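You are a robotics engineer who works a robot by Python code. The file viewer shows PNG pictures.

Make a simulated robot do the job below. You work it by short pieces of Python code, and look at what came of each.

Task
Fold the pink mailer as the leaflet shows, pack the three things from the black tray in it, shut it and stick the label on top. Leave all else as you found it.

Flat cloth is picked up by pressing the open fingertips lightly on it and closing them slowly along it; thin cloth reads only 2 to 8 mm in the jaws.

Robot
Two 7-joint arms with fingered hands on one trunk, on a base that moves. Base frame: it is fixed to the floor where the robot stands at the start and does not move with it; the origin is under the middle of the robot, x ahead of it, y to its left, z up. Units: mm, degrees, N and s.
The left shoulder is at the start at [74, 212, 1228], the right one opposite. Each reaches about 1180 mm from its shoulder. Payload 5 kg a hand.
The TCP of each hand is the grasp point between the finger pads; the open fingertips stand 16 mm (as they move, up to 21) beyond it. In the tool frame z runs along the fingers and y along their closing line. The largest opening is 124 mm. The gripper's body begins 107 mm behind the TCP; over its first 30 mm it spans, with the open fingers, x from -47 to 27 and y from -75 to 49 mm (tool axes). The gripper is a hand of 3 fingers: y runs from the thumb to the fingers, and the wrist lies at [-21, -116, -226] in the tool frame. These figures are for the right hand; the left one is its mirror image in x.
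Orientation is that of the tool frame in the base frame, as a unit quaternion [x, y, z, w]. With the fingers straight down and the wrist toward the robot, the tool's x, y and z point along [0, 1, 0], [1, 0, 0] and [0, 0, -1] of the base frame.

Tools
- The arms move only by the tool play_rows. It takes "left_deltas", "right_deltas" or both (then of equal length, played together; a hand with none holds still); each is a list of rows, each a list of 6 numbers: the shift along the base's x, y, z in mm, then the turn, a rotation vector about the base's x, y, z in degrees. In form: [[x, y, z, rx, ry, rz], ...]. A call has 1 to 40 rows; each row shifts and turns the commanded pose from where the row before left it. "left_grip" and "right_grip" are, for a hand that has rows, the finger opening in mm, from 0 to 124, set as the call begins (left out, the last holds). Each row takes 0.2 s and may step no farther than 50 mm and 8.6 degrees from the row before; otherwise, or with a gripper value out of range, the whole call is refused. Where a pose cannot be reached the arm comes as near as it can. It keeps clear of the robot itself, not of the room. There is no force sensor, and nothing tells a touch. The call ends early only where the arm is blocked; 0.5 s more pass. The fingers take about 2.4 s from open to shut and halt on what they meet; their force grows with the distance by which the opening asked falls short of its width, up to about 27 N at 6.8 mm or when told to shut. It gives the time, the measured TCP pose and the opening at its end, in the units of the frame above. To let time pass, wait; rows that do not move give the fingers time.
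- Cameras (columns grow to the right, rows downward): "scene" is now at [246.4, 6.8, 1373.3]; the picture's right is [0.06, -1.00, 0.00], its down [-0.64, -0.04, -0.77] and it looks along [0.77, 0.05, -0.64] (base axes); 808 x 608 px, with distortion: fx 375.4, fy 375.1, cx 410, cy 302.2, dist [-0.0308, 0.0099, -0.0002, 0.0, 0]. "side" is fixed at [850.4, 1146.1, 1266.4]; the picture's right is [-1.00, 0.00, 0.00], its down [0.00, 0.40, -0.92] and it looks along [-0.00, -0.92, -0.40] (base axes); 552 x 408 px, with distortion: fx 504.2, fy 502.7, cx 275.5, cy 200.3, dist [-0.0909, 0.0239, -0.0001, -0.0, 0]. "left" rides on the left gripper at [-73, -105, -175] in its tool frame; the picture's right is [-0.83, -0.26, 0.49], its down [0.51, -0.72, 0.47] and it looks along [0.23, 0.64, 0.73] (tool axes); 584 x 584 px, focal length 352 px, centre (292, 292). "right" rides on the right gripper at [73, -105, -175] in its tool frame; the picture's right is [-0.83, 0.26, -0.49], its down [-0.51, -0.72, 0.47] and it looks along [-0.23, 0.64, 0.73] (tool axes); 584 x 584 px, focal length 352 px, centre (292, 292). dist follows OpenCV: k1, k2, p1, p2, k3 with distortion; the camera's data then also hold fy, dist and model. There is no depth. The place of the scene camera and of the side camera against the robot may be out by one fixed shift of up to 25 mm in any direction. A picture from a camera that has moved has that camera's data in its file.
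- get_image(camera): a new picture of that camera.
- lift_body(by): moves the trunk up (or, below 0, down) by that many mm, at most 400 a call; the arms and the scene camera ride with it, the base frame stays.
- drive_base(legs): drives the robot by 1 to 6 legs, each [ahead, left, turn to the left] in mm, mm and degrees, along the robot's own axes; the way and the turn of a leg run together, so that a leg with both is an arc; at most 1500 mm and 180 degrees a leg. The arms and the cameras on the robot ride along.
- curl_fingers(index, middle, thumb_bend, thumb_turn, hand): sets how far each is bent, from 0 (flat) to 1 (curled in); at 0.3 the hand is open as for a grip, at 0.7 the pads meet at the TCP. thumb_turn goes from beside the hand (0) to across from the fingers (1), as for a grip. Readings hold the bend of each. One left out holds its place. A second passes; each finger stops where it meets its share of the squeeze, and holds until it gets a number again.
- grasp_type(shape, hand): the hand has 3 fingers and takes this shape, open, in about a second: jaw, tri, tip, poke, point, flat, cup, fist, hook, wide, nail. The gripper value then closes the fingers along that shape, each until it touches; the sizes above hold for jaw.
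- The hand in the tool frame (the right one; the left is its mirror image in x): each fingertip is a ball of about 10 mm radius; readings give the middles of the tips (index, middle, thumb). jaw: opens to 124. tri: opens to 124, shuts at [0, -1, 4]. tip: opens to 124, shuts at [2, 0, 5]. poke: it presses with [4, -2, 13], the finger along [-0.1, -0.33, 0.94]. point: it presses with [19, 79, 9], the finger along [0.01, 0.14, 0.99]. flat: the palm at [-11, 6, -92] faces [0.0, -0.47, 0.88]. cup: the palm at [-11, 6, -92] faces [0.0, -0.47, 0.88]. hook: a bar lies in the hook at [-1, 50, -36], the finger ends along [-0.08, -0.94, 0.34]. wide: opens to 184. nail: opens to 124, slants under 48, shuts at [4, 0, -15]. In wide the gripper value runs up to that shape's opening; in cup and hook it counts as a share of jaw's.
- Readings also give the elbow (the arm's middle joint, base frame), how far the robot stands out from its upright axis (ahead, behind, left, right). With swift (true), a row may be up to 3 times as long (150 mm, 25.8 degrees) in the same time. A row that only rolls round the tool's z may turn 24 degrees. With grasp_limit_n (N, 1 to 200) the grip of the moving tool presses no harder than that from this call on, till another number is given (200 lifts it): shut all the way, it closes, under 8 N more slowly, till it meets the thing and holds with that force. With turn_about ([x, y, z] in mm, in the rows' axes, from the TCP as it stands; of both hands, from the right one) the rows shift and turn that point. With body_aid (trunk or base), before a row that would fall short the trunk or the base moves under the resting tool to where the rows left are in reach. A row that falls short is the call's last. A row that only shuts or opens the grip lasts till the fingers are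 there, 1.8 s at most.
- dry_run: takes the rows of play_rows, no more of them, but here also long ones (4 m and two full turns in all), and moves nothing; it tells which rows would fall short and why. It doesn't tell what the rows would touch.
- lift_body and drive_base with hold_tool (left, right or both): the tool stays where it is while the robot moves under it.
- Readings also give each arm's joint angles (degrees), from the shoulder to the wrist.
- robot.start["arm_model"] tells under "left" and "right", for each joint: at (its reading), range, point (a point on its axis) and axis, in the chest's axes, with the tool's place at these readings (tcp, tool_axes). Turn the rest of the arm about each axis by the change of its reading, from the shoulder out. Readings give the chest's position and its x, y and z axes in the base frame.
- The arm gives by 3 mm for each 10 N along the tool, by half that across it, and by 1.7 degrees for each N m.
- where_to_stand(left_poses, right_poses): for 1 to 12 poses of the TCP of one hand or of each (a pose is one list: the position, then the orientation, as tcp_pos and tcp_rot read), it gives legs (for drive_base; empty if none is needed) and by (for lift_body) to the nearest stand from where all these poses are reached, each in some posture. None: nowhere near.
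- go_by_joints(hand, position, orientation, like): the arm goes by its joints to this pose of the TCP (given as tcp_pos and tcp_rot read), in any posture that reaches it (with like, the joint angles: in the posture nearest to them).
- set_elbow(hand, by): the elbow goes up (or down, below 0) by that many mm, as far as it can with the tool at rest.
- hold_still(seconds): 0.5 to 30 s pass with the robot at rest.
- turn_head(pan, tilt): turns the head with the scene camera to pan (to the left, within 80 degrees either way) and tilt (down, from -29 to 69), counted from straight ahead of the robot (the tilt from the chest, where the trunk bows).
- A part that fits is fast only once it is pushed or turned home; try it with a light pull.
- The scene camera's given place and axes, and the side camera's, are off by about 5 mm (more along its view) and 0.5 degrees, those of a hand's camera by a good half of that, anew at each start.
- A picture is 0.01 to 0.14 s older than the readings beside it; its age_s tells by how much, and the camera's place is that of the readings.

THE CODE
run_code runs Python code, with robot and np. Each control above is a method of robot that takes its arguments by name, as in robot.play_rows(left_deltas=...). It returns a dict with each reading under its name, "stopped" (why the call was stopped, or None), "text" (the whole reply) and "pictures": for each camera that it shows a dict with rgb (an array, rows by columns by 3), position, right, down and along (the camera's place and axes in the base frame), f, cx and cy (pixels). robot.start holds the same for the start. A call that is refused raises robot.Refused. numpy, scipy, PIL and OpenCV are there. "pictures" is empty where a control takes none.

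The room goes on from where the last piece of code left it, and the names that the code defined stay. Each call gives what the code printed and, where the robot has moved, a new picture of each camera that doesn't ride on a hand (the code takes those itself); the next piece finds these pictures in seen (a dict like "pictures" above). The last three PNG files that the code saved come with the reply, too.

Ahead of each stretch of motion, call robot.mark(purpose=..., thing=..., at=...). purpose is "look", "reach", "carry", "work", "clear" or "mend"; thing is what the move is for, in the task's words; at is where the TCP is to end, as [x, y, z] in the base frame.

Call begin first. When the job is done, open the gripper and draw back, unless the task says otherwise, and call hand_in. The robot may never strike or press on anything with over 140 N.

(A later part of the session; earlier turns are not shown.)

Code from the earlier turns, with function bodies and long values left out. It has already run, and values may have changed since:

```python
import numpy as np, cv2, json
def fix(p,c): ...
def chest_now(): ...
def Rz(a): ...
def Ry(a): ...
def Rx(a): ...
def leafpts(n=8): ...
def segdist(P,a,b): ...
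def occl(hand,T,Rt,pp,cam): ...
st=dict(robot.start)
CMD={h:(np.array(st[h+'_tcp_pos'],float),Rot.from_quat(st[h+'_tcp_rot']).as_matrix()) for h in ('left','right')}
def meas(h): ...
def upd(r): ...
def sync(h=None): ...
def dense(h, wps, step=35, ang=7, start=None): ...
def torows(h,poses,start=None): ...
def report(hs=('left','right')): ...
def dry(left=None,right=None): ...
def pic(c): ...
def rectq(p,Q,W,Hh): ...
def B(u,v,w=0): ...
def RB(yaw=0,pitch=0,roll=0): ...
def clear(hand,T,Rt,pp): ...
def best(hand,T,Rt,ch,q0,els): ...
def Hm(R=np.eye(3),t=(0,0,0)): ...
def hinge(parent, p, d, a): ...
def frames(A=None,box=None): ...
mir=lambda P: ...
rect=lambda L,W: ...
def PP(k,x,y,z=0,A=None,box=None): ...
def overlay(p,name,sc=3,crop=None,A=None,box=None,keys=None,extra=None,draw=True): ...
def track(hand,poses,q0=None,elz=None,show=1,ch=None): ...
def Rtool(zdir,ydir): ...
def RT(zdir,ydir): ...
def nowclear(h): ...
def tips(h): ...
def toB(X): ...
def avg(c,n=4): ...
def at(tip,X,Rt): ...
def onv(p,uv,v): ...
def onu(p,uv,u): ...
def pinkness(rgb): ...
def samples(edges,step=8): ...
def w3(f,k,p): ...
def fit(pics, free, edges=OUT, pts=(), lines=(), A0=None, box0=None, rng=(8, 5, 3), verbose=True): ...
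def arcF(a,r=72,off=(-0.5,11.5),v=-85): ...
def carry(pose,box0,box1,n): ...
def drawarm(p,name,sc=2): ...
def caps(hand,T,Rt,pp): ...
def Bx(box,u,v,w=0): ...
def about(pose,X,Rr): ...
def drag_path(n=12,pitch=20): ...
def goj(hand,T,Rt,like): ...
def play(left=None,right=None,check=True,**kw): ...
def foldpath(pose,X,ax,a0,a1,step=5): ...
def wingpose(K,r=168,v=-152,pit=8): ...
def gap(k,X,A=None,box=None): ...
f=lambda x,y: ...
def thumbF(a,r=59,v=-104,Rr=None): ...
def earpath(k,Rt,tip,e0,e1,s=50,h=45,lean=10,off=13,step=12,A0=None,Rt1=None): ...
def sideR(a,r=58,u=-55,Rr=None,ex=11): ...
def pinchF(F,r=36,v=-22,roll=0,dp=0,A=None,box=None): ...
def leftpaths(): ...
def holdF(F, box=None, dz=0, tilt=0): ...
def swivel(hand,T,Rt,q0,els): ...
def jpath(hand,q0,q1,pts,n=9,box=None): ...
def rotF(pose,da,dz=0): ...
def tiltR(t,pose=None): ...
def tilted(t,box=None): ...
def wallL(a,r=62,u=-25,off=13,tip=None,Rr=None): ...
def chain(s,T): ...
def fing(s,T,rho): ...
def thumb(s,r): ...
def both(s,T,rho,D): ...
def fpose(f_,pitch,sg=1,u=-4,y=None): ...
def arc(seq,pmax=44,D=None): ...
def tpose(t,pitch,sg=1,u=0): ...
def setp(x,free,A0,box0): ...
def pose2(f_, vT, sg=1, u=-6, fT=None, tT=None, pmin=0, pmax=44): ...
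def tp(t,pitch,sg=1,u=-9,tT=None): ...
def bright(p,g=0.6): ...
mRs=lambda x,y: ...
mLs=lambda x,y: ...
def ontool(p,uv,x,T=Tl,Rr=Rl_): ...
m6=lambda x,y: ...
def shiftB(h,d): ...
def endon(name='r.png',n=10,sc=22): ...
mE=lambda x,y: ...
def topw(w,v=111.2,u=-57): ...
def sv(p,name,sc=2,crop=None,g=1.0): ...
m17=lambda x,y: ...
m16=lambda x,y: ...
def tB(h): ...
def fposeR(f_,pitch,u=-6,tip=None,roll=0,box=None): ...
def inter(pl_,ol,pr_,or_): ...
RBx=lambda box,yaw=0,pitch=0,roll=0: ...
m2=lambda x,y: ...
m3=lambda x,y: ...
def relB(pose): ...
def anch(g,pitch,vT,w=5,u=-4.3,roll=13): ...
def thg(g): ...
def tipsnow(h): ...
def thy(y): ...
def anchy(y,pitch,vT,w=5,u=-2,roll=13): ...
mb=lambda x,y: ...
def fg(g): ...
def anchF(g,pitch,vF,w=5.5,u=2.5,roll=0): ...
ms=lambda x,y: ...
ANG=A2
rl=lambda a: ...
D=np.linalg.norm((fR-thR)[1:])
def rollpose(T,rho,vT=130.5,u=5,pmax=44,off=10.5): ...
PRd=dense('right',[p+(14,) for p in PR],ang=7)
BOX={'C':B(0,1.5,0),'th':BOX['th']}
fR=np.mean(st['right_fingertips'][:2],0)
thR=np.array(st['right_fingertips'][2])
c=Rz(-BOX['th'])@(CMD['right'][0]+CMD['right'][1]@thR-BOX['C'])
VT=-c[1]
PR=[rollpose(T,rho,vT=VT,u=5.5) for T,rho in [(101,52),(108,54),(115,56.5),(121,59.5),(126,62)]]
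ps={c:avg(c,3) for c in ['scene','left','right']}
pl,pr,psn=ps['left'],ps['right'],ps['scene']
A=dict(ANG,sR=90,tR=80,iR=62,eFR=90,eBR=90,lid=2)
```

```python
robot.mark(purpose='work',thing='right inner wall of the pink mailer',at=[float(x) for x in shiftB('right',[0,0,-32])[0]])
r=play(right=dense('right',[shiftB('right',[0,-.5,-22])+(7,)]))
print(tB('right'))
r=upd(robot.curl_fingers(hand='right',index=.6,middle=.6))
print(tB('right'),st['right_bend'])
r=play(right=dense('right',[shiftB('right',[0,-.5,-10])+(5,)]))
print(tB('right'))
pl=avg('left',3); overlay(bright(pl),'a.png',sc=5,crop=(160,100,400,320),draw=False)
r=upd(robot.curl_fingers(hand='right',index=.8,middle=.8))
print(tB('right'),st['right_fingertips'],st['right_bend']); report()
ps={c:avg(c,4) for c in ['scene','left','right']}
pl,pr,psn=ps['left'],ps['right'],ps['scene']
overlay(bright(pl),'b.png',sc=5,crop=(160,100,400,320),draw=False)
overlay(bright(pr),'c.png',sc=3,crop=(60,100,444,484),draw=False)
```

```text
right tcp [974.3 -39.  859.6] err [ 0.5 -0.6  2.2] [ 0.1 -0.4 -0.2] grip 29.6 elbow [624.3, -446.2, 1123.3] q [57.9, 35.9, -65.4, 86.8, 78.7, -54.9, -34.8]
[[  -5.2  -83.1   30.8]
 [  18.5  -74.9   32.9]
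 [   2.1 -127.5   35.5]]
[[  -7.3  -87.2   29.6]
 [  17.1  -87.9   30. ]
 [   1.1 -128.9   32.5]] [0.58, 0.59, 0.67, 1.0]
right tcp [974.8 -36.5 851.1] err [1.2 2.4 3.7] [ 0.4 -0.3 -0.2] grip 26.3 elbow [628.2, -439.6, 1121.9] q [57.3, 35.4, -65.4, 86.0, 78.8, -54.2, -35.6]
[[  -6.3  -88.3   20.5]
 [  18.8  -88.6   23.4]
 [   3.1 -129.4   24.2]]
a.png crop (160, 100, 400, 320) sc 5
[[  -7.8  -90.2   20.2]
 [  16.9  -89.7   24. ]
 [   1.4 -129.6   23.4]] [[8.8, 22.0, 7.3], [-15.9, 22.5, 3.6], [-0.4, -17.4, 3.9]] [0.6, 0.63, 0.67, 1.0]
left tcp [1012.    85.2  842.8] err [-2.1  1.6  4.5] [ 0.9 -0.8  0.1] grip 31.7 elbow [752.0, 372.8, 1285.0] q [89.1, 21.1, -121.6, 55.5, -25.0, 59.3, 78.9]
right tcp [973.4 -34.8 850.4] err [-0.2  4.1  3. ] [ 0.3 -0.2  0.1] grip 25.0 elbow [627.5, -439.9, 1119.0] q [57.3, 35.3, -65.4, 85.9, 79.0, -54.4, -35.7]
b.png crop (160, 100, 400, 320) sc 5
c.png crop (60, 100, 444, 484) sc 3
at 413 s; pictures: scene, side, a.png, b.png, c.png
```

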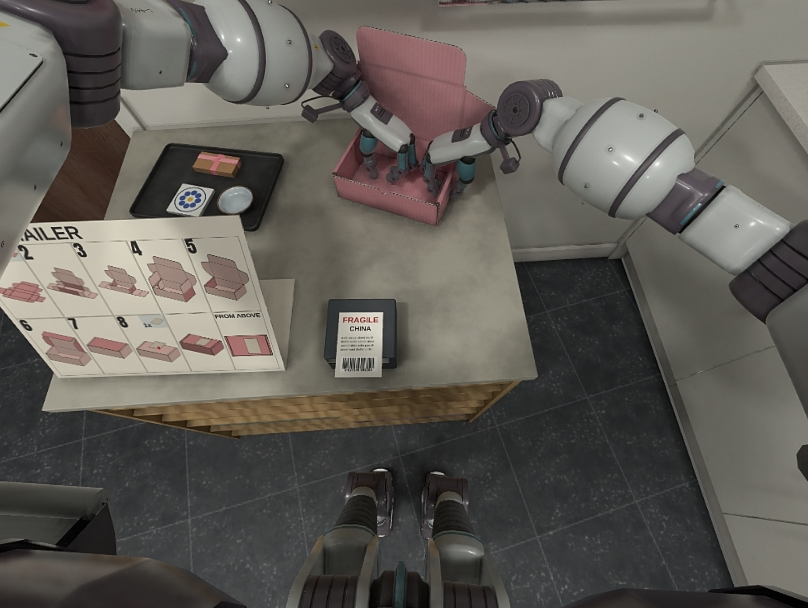

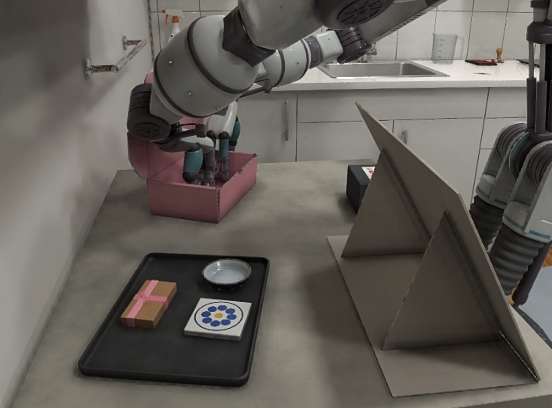

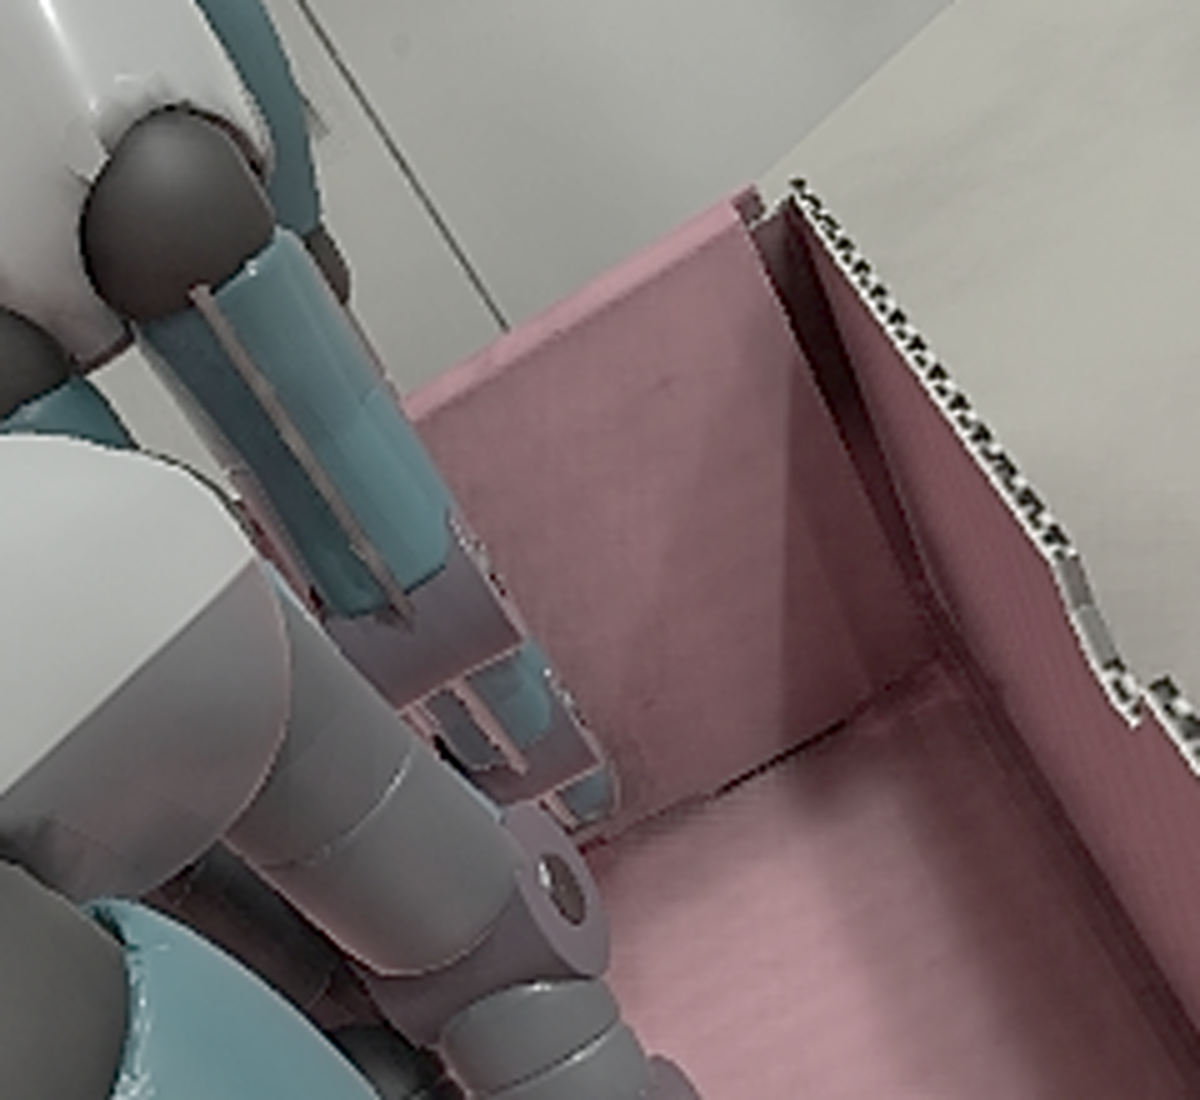

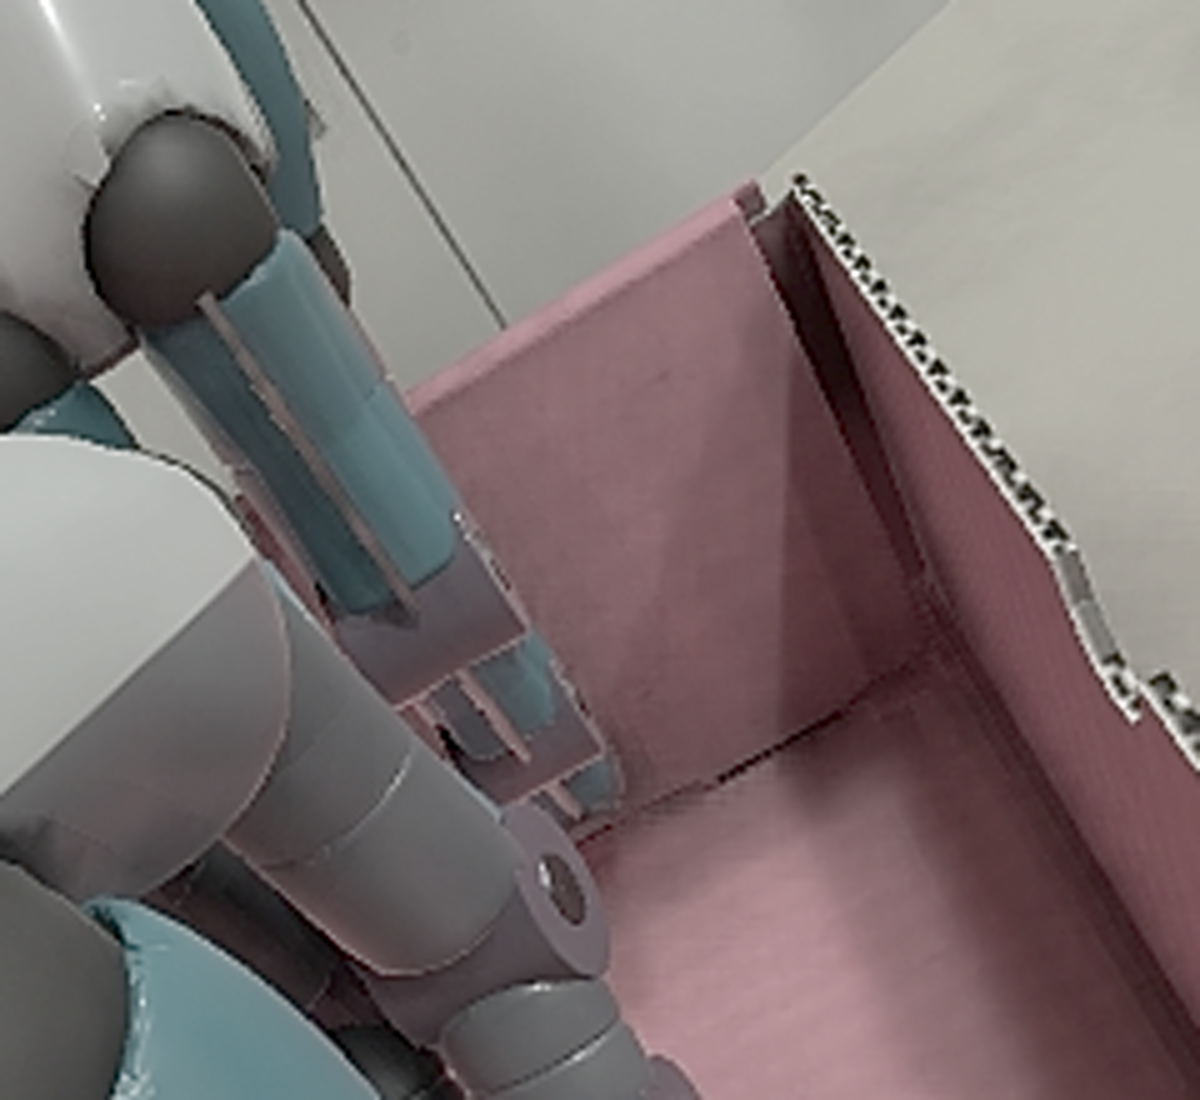

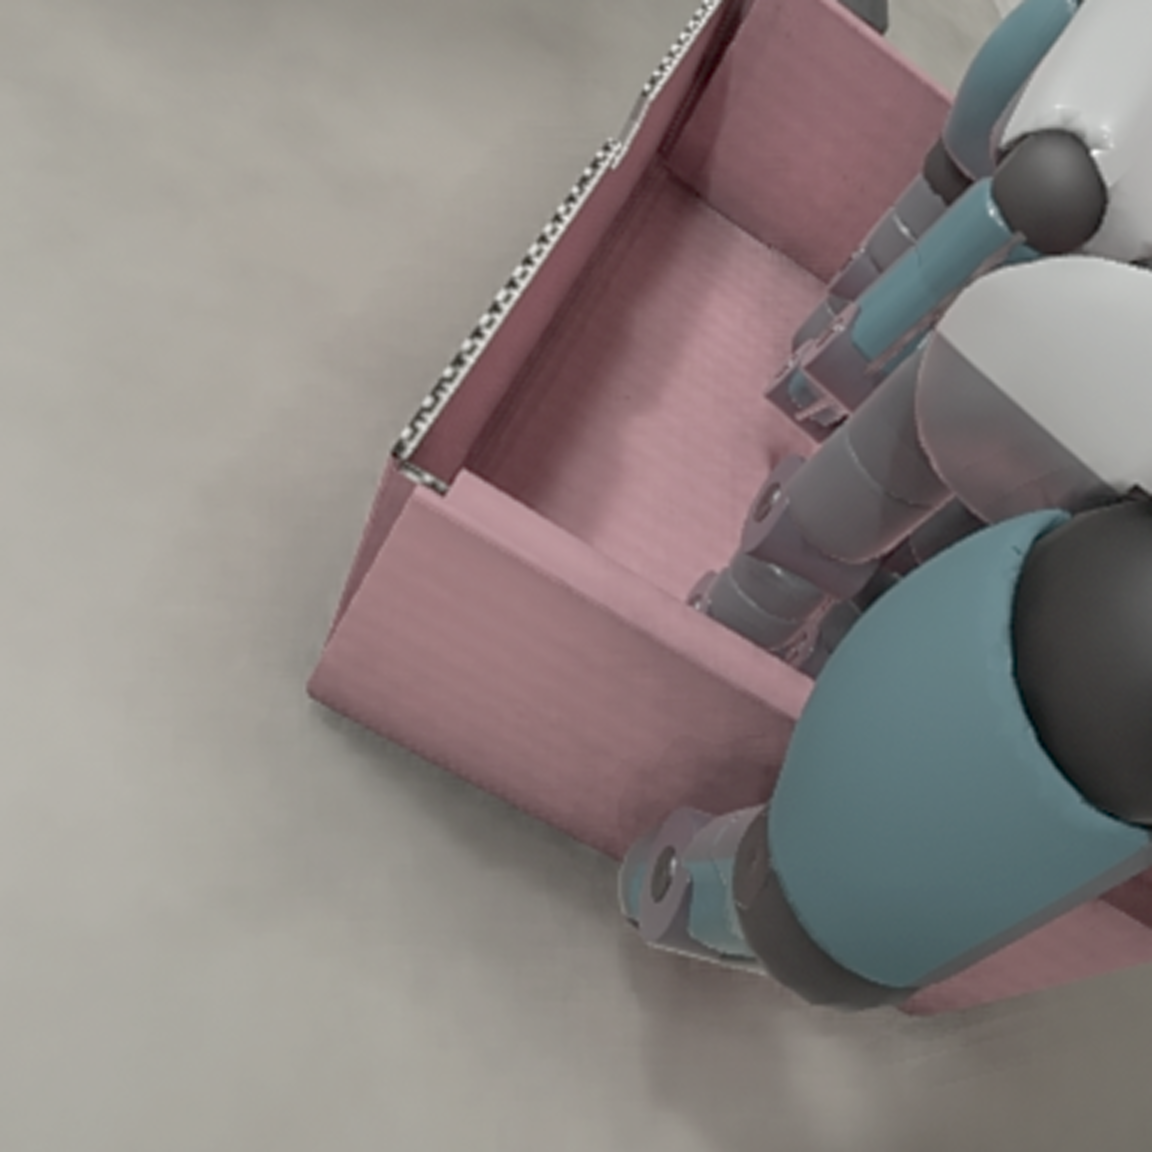

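```python
pl=avg('left',10)
pts=[(pl,'F',(74.5,116),(160+(798+.5)/5-.5,100+(186+.5)/5-.5)),(pr,'F',(74.5,116),(60+(402+.5)/3-.5,100+(450+.5)/3-.5)),(pr,'sR',(0,-77.5),(60+(311+.5)/3-.5,100+(690+.5)/3-.5))]
overlay(bright(pl,.5),'a.png',sc=12,crop=(265,205,365,285),draw=False)
A=dict(ANG,sR=90,tR=88,iR=85,eFR=90,eBR=90,lid=2,F=85)
overlay(bright(pl,.5),'b.png',sc=12,crop=(265,205,365,285),A=A,keys=['iR'],extra=[B(-53,-112,0),B(-27,-112,0),B(-53,-109,0),B(-27,-109,0)])
```

```text
a.png crop (265, 205, 365, 285) sc 12
b.png crop (265, 205, 365, 285) sc 12
at 413 s; pictures: a.png, b.png
```

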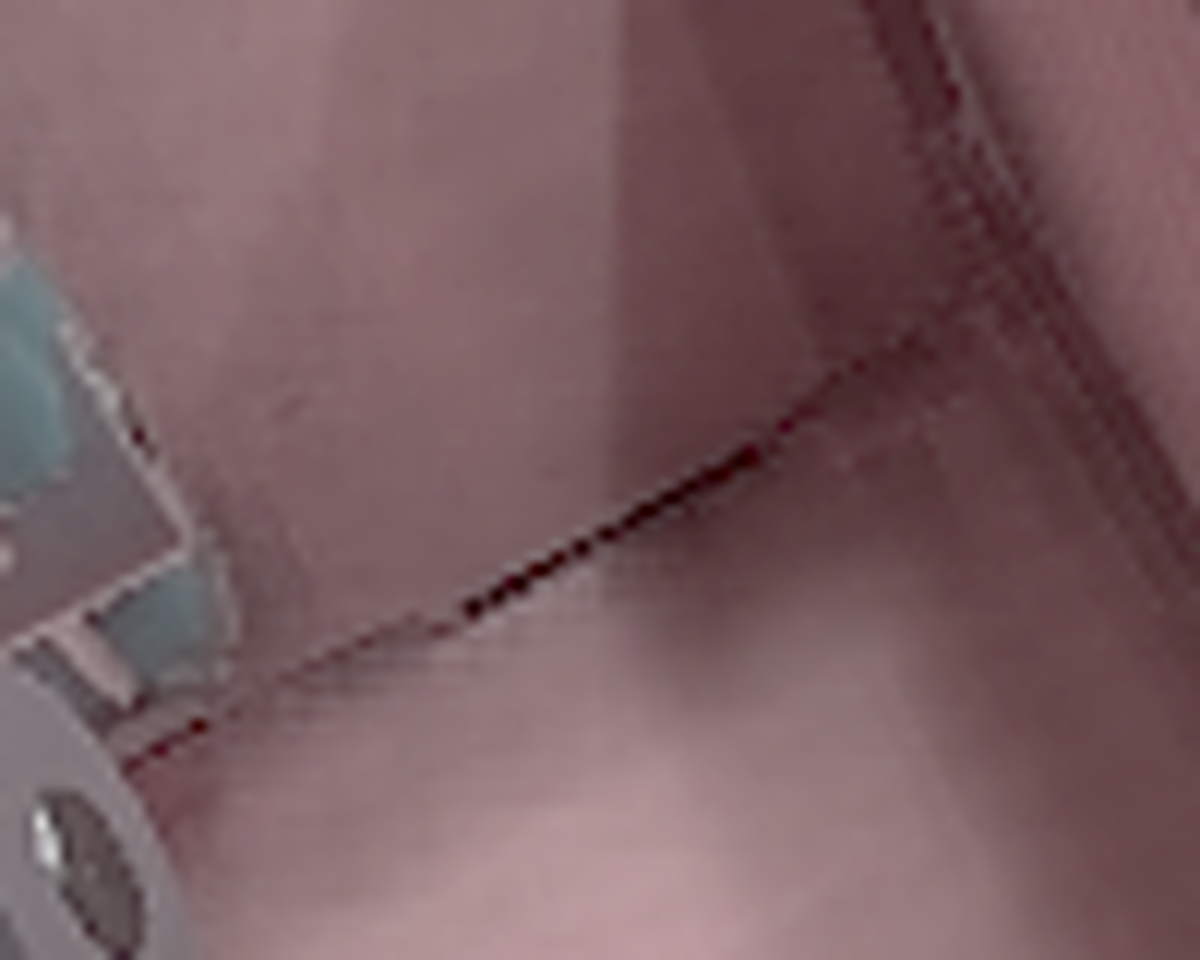

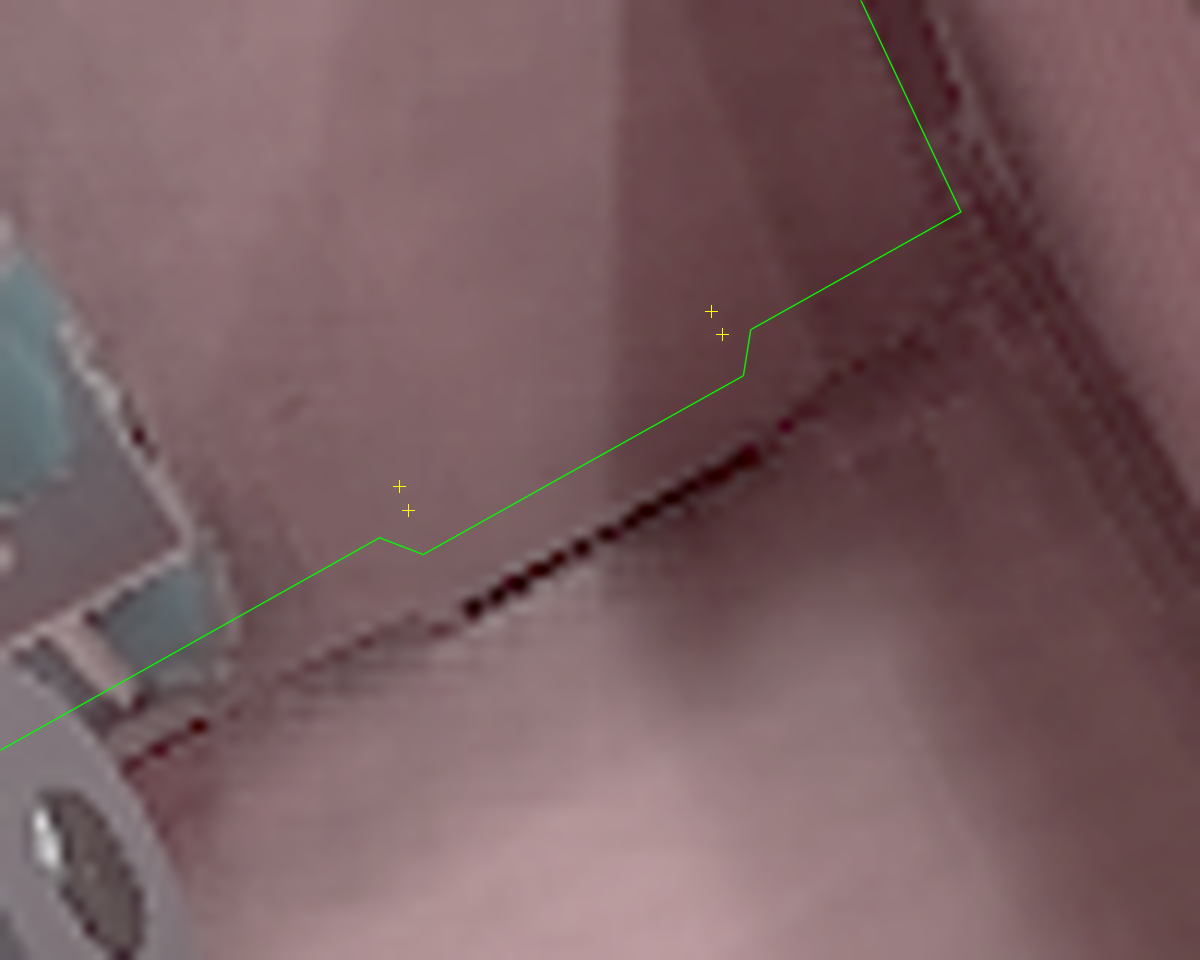

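```python
robot.mark(purpose='work',thing='right inner wall of the pink mailer',at=[float(x) for x in shiftB('right',[0,1.5,4])[0]])
r=play(right=dense('right',[shiftB('right',[0,1.5,4])+(4,)]))
print(tB('right'))
r=upd(robot.curl_fingers(hand='right',index=.82,middle=.82))
print(tB('right'),st['right_fingertips'],st['right_bend']); report()
pl=avg('left',6); pr=avg('right',3)
overlay(bright(pl,.5),'a.png',sc=12,crop=(265,195,365,275),draw=False)
overlay(bright(pl),'b.png',sc=5,crop=(160,100,400,320),draw=False)
overlay(bright(pr),'c.png',sc=3,crop=(60,100,444,484),draw=False)
```

```text
right tcp [973.7 -34.3 850.9] err [-0.4  3.2 -0.5] [0.1 0.1 0.1] grip 24.6 elbow [629.2, -438.2, 1120.2] q [57.5, 35.1, -65.4, 85.9, 78.8, -54.7, -35.4]
[[  -7.7  -90.1   20.8]
 [  17.8  -91.8   23.7]
 [   1.5 -129.    24. ]]
[[  -6.3  -99.2   22.9]
 [  18.7  -99.9   26.4]
 [   3.2 -130.1   23.3]] [[9.1, 13.5, 4.3], [-15.9, 12.8, 0.7], [-0.4, -17.4, 3.9]] [0.68, 0.7, 0.67, 1.0]
left tcp [1012.4   83.8  843.2] err [-1.7  0.2  4.9] [ 0.8 -0.5 -0. ] grip 30.5 elbow [753.0, 373.9, 1287.7] q [89.0, 21.2, -121.5, 55.5, -24.9, 59.4, 78.7]
right tcp [975.  -35.8 850.2] err [ 0.9  1.7 -1.2] [-0.1  0.1 -0.1] grip 16.9 elbow [629.7, -439.5, 1123.6] q [57.6, 35.2, -65.5, 85.9, 78.6, -54.8, -35.2]
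a.png crop (265, 195, 365, 275) sc 12
b.png crop (160, 100, 400, 320) sc 5
c.png crop (60, 100, 444, 484) sc 3
at 415 s; pictures: scene, side, a.png, b.png, c.png
```

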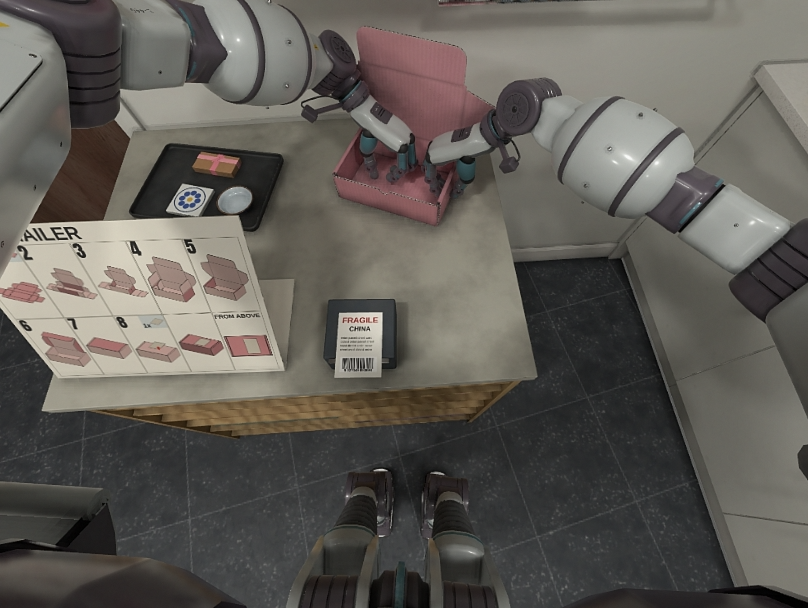

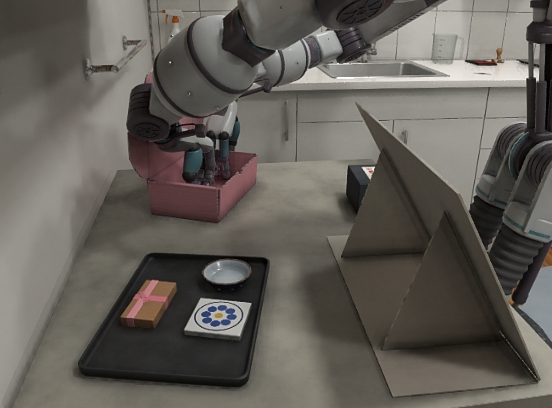

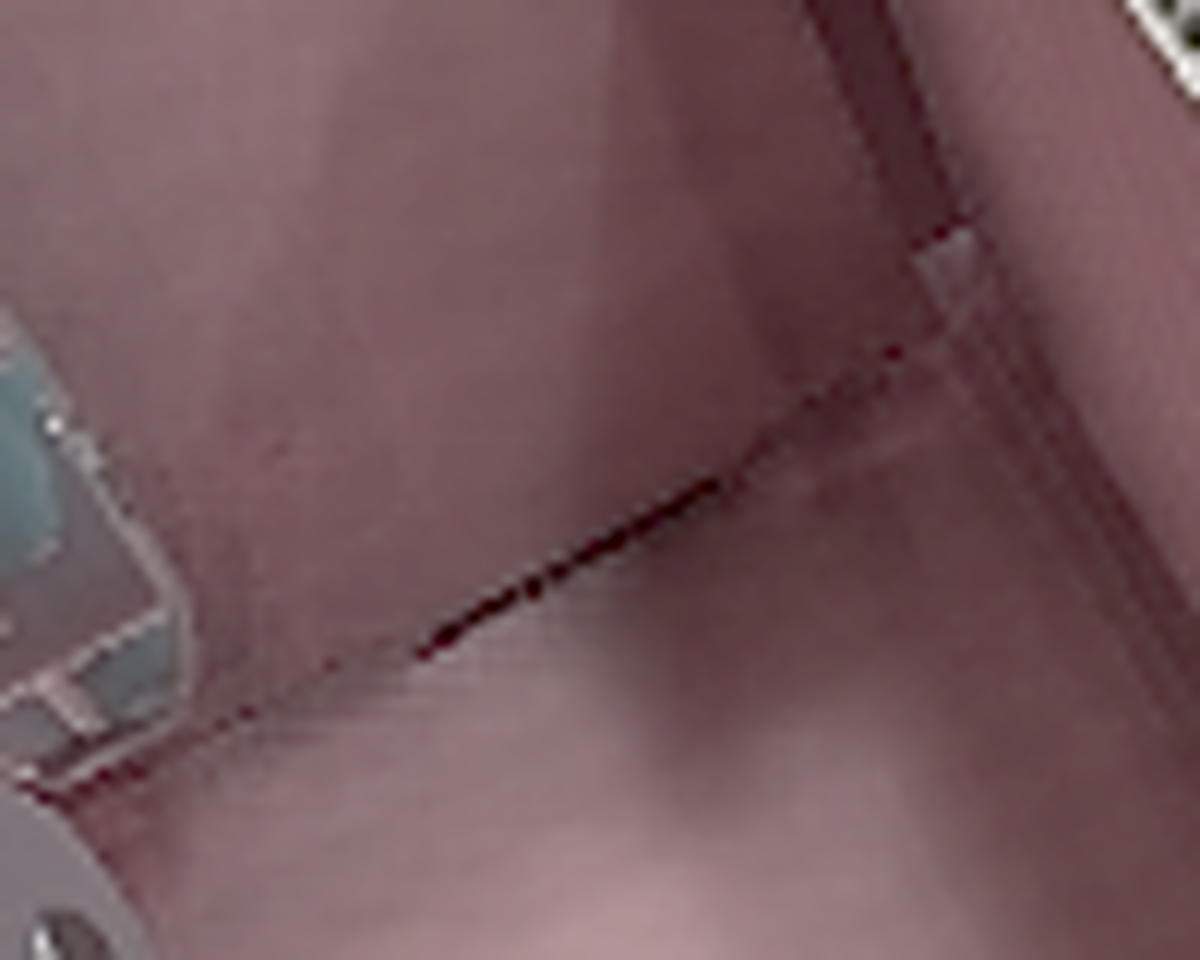

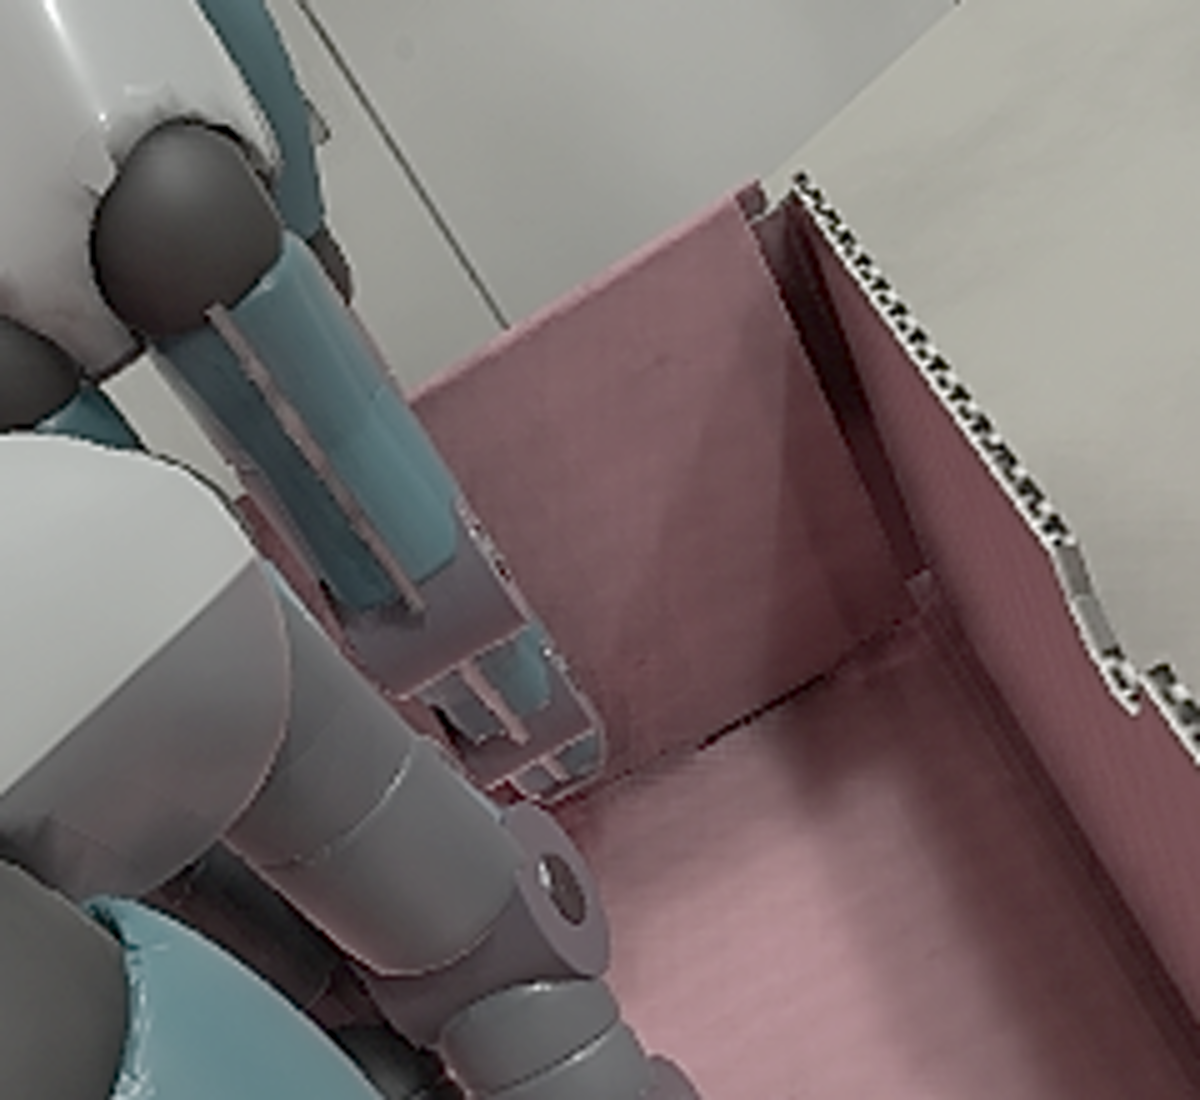

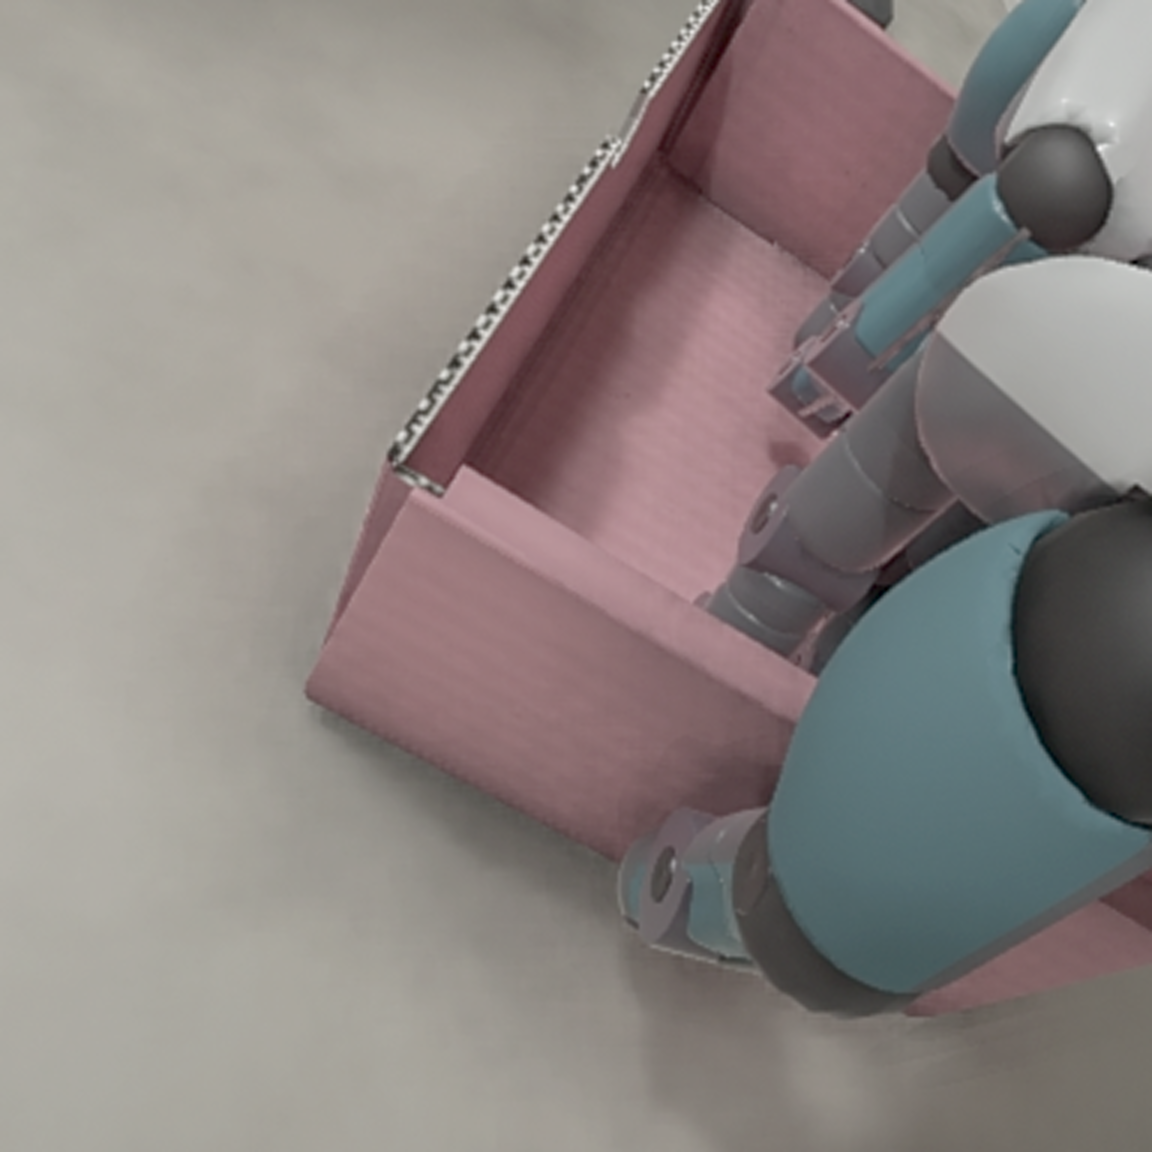

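```python
pr=avg('right',12)
overlay(bright(pr,.5),'a.png',sc=14,crop=(270,135,350,205),draw=False)
print(tipsnow('right'))
pl=avg('left',12)
overlay(bright(pl,.5),'b.png',sc=20,crop=(290,115,340,165),draw=False)
overlay(bright(pr,.6),'c.png',sc=20,crop=(180,235,230,285),draw=False)
```

```text
a.png crop (270, 135, 350, 205) sc 14
[[  9.   15.5   5.4]
 [-16.3  14.9   1.4]
 [ -0.4 -15.1   4.4]]
b.png crop (290, 115, 340, 165) sc 20
c.png crop (180, 235, 230, 285) sc 20
at 415 s; pictures: scene, side, a.png, b.png, c.png
```

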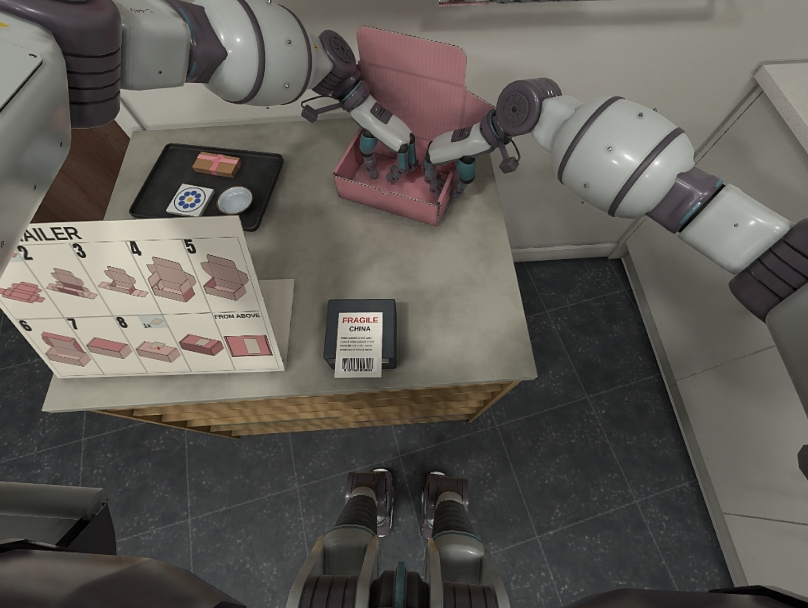

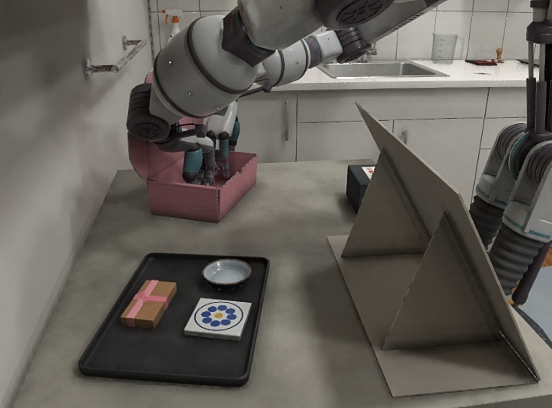

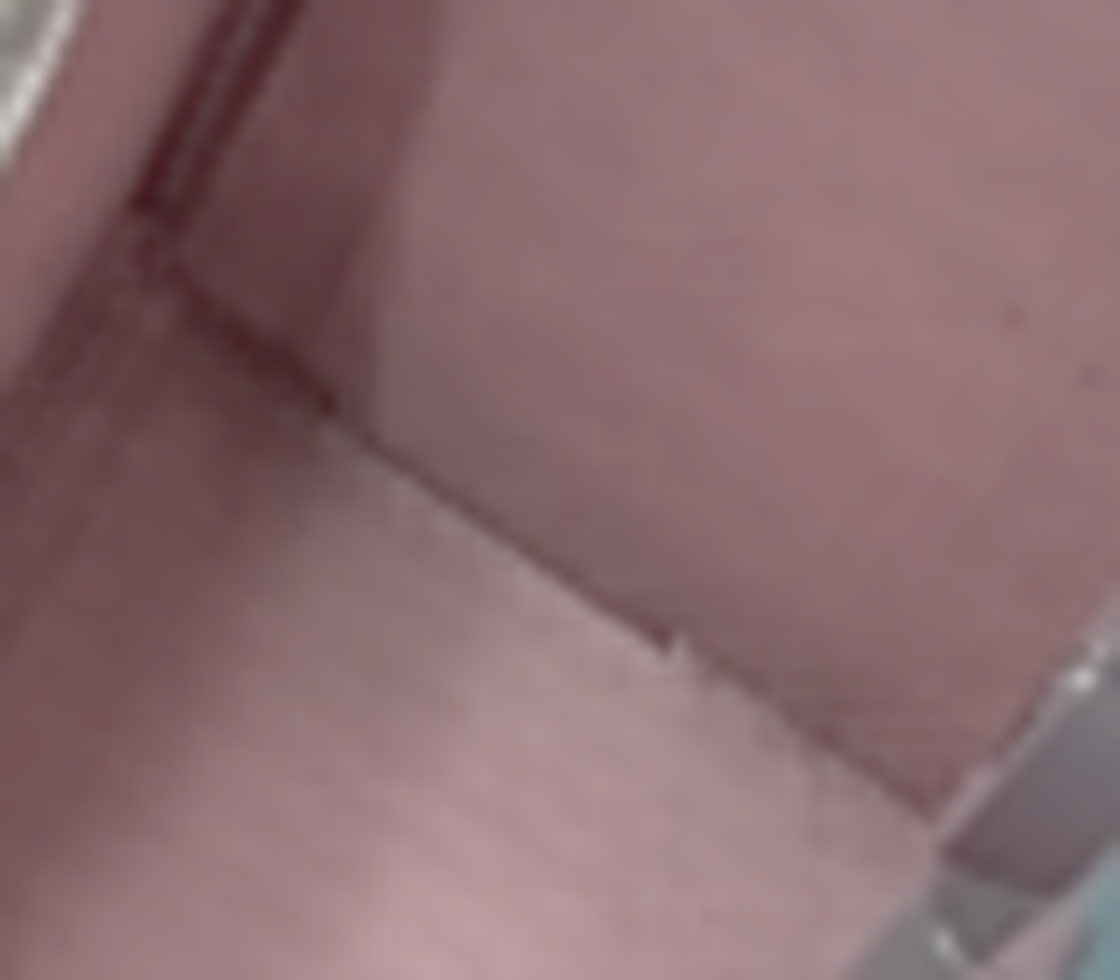

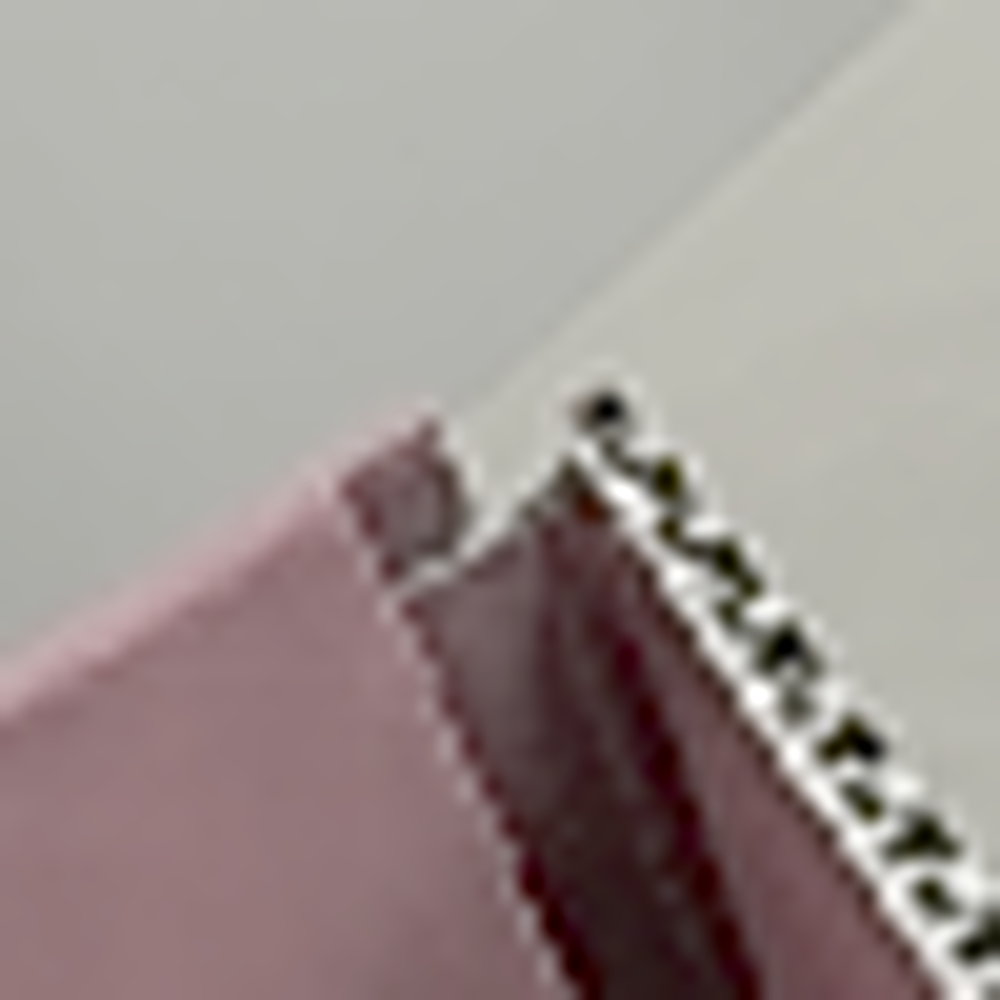

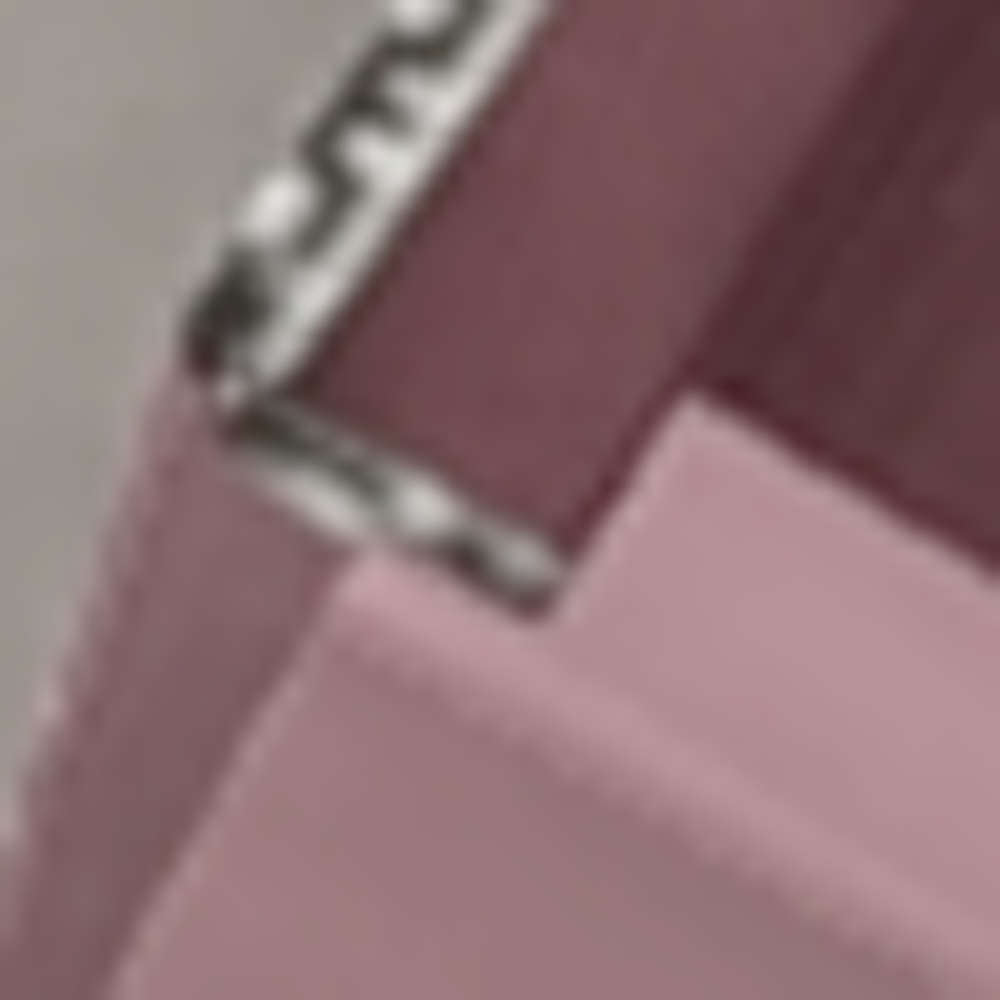

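```python
r=upd(robot.curl_fingers(hand='right',index=.85,middle=.85,thumb_bend=.72))
print(tB('right'),st['right_fingertips'],st['right_bend']); report()
pl=avg('left',8); pr=avg('right',3)
overlay(bright(pl,.5),'a.png',sc=12,crop=(265,195,365,275),draw=False)
overlay(bright(pl,.5),'b.png',sc=20,crop=(290,115,340,165),draw=False)
```

```text
[[  -6.5 -103.8   24. ]
 [  18.  -103.    27.6]
 [   2.7 -129.3   21.4]] [[9.2, 9.6, 2.9], [-15.3, 10.4, -0.8], [0.0, -15.9, 5.6]] [0.71, 0.71, 0.7, 1.0]
left tcp [1012.5   84.   843.1] err [-1.6  0.4  4.8] [ 0.9 -0.5 -0. ] grip 31.2 elbow [752.6, 375.5, 1287.7] q [89.0, 21.1, -121.5, 55.4, -24.9, 59.4, 78.7]
right tcp [974.7 -36.4 849.9] err [ 0.6  1.1 -1.5] [-0.2  0.1 -0.1] grip 11.0 elbow [627.6, -441.1, 1121.7] q [57.6, 35.2, -65.6, 85.8, 78.6, -54.9, -35.3]
a.png crop (265, 195, 365, 275) sc 12
b.png crop (290, 115, 340, 165) sc 20
at 415 s; pictures: scene, side, a.png, b.png
```

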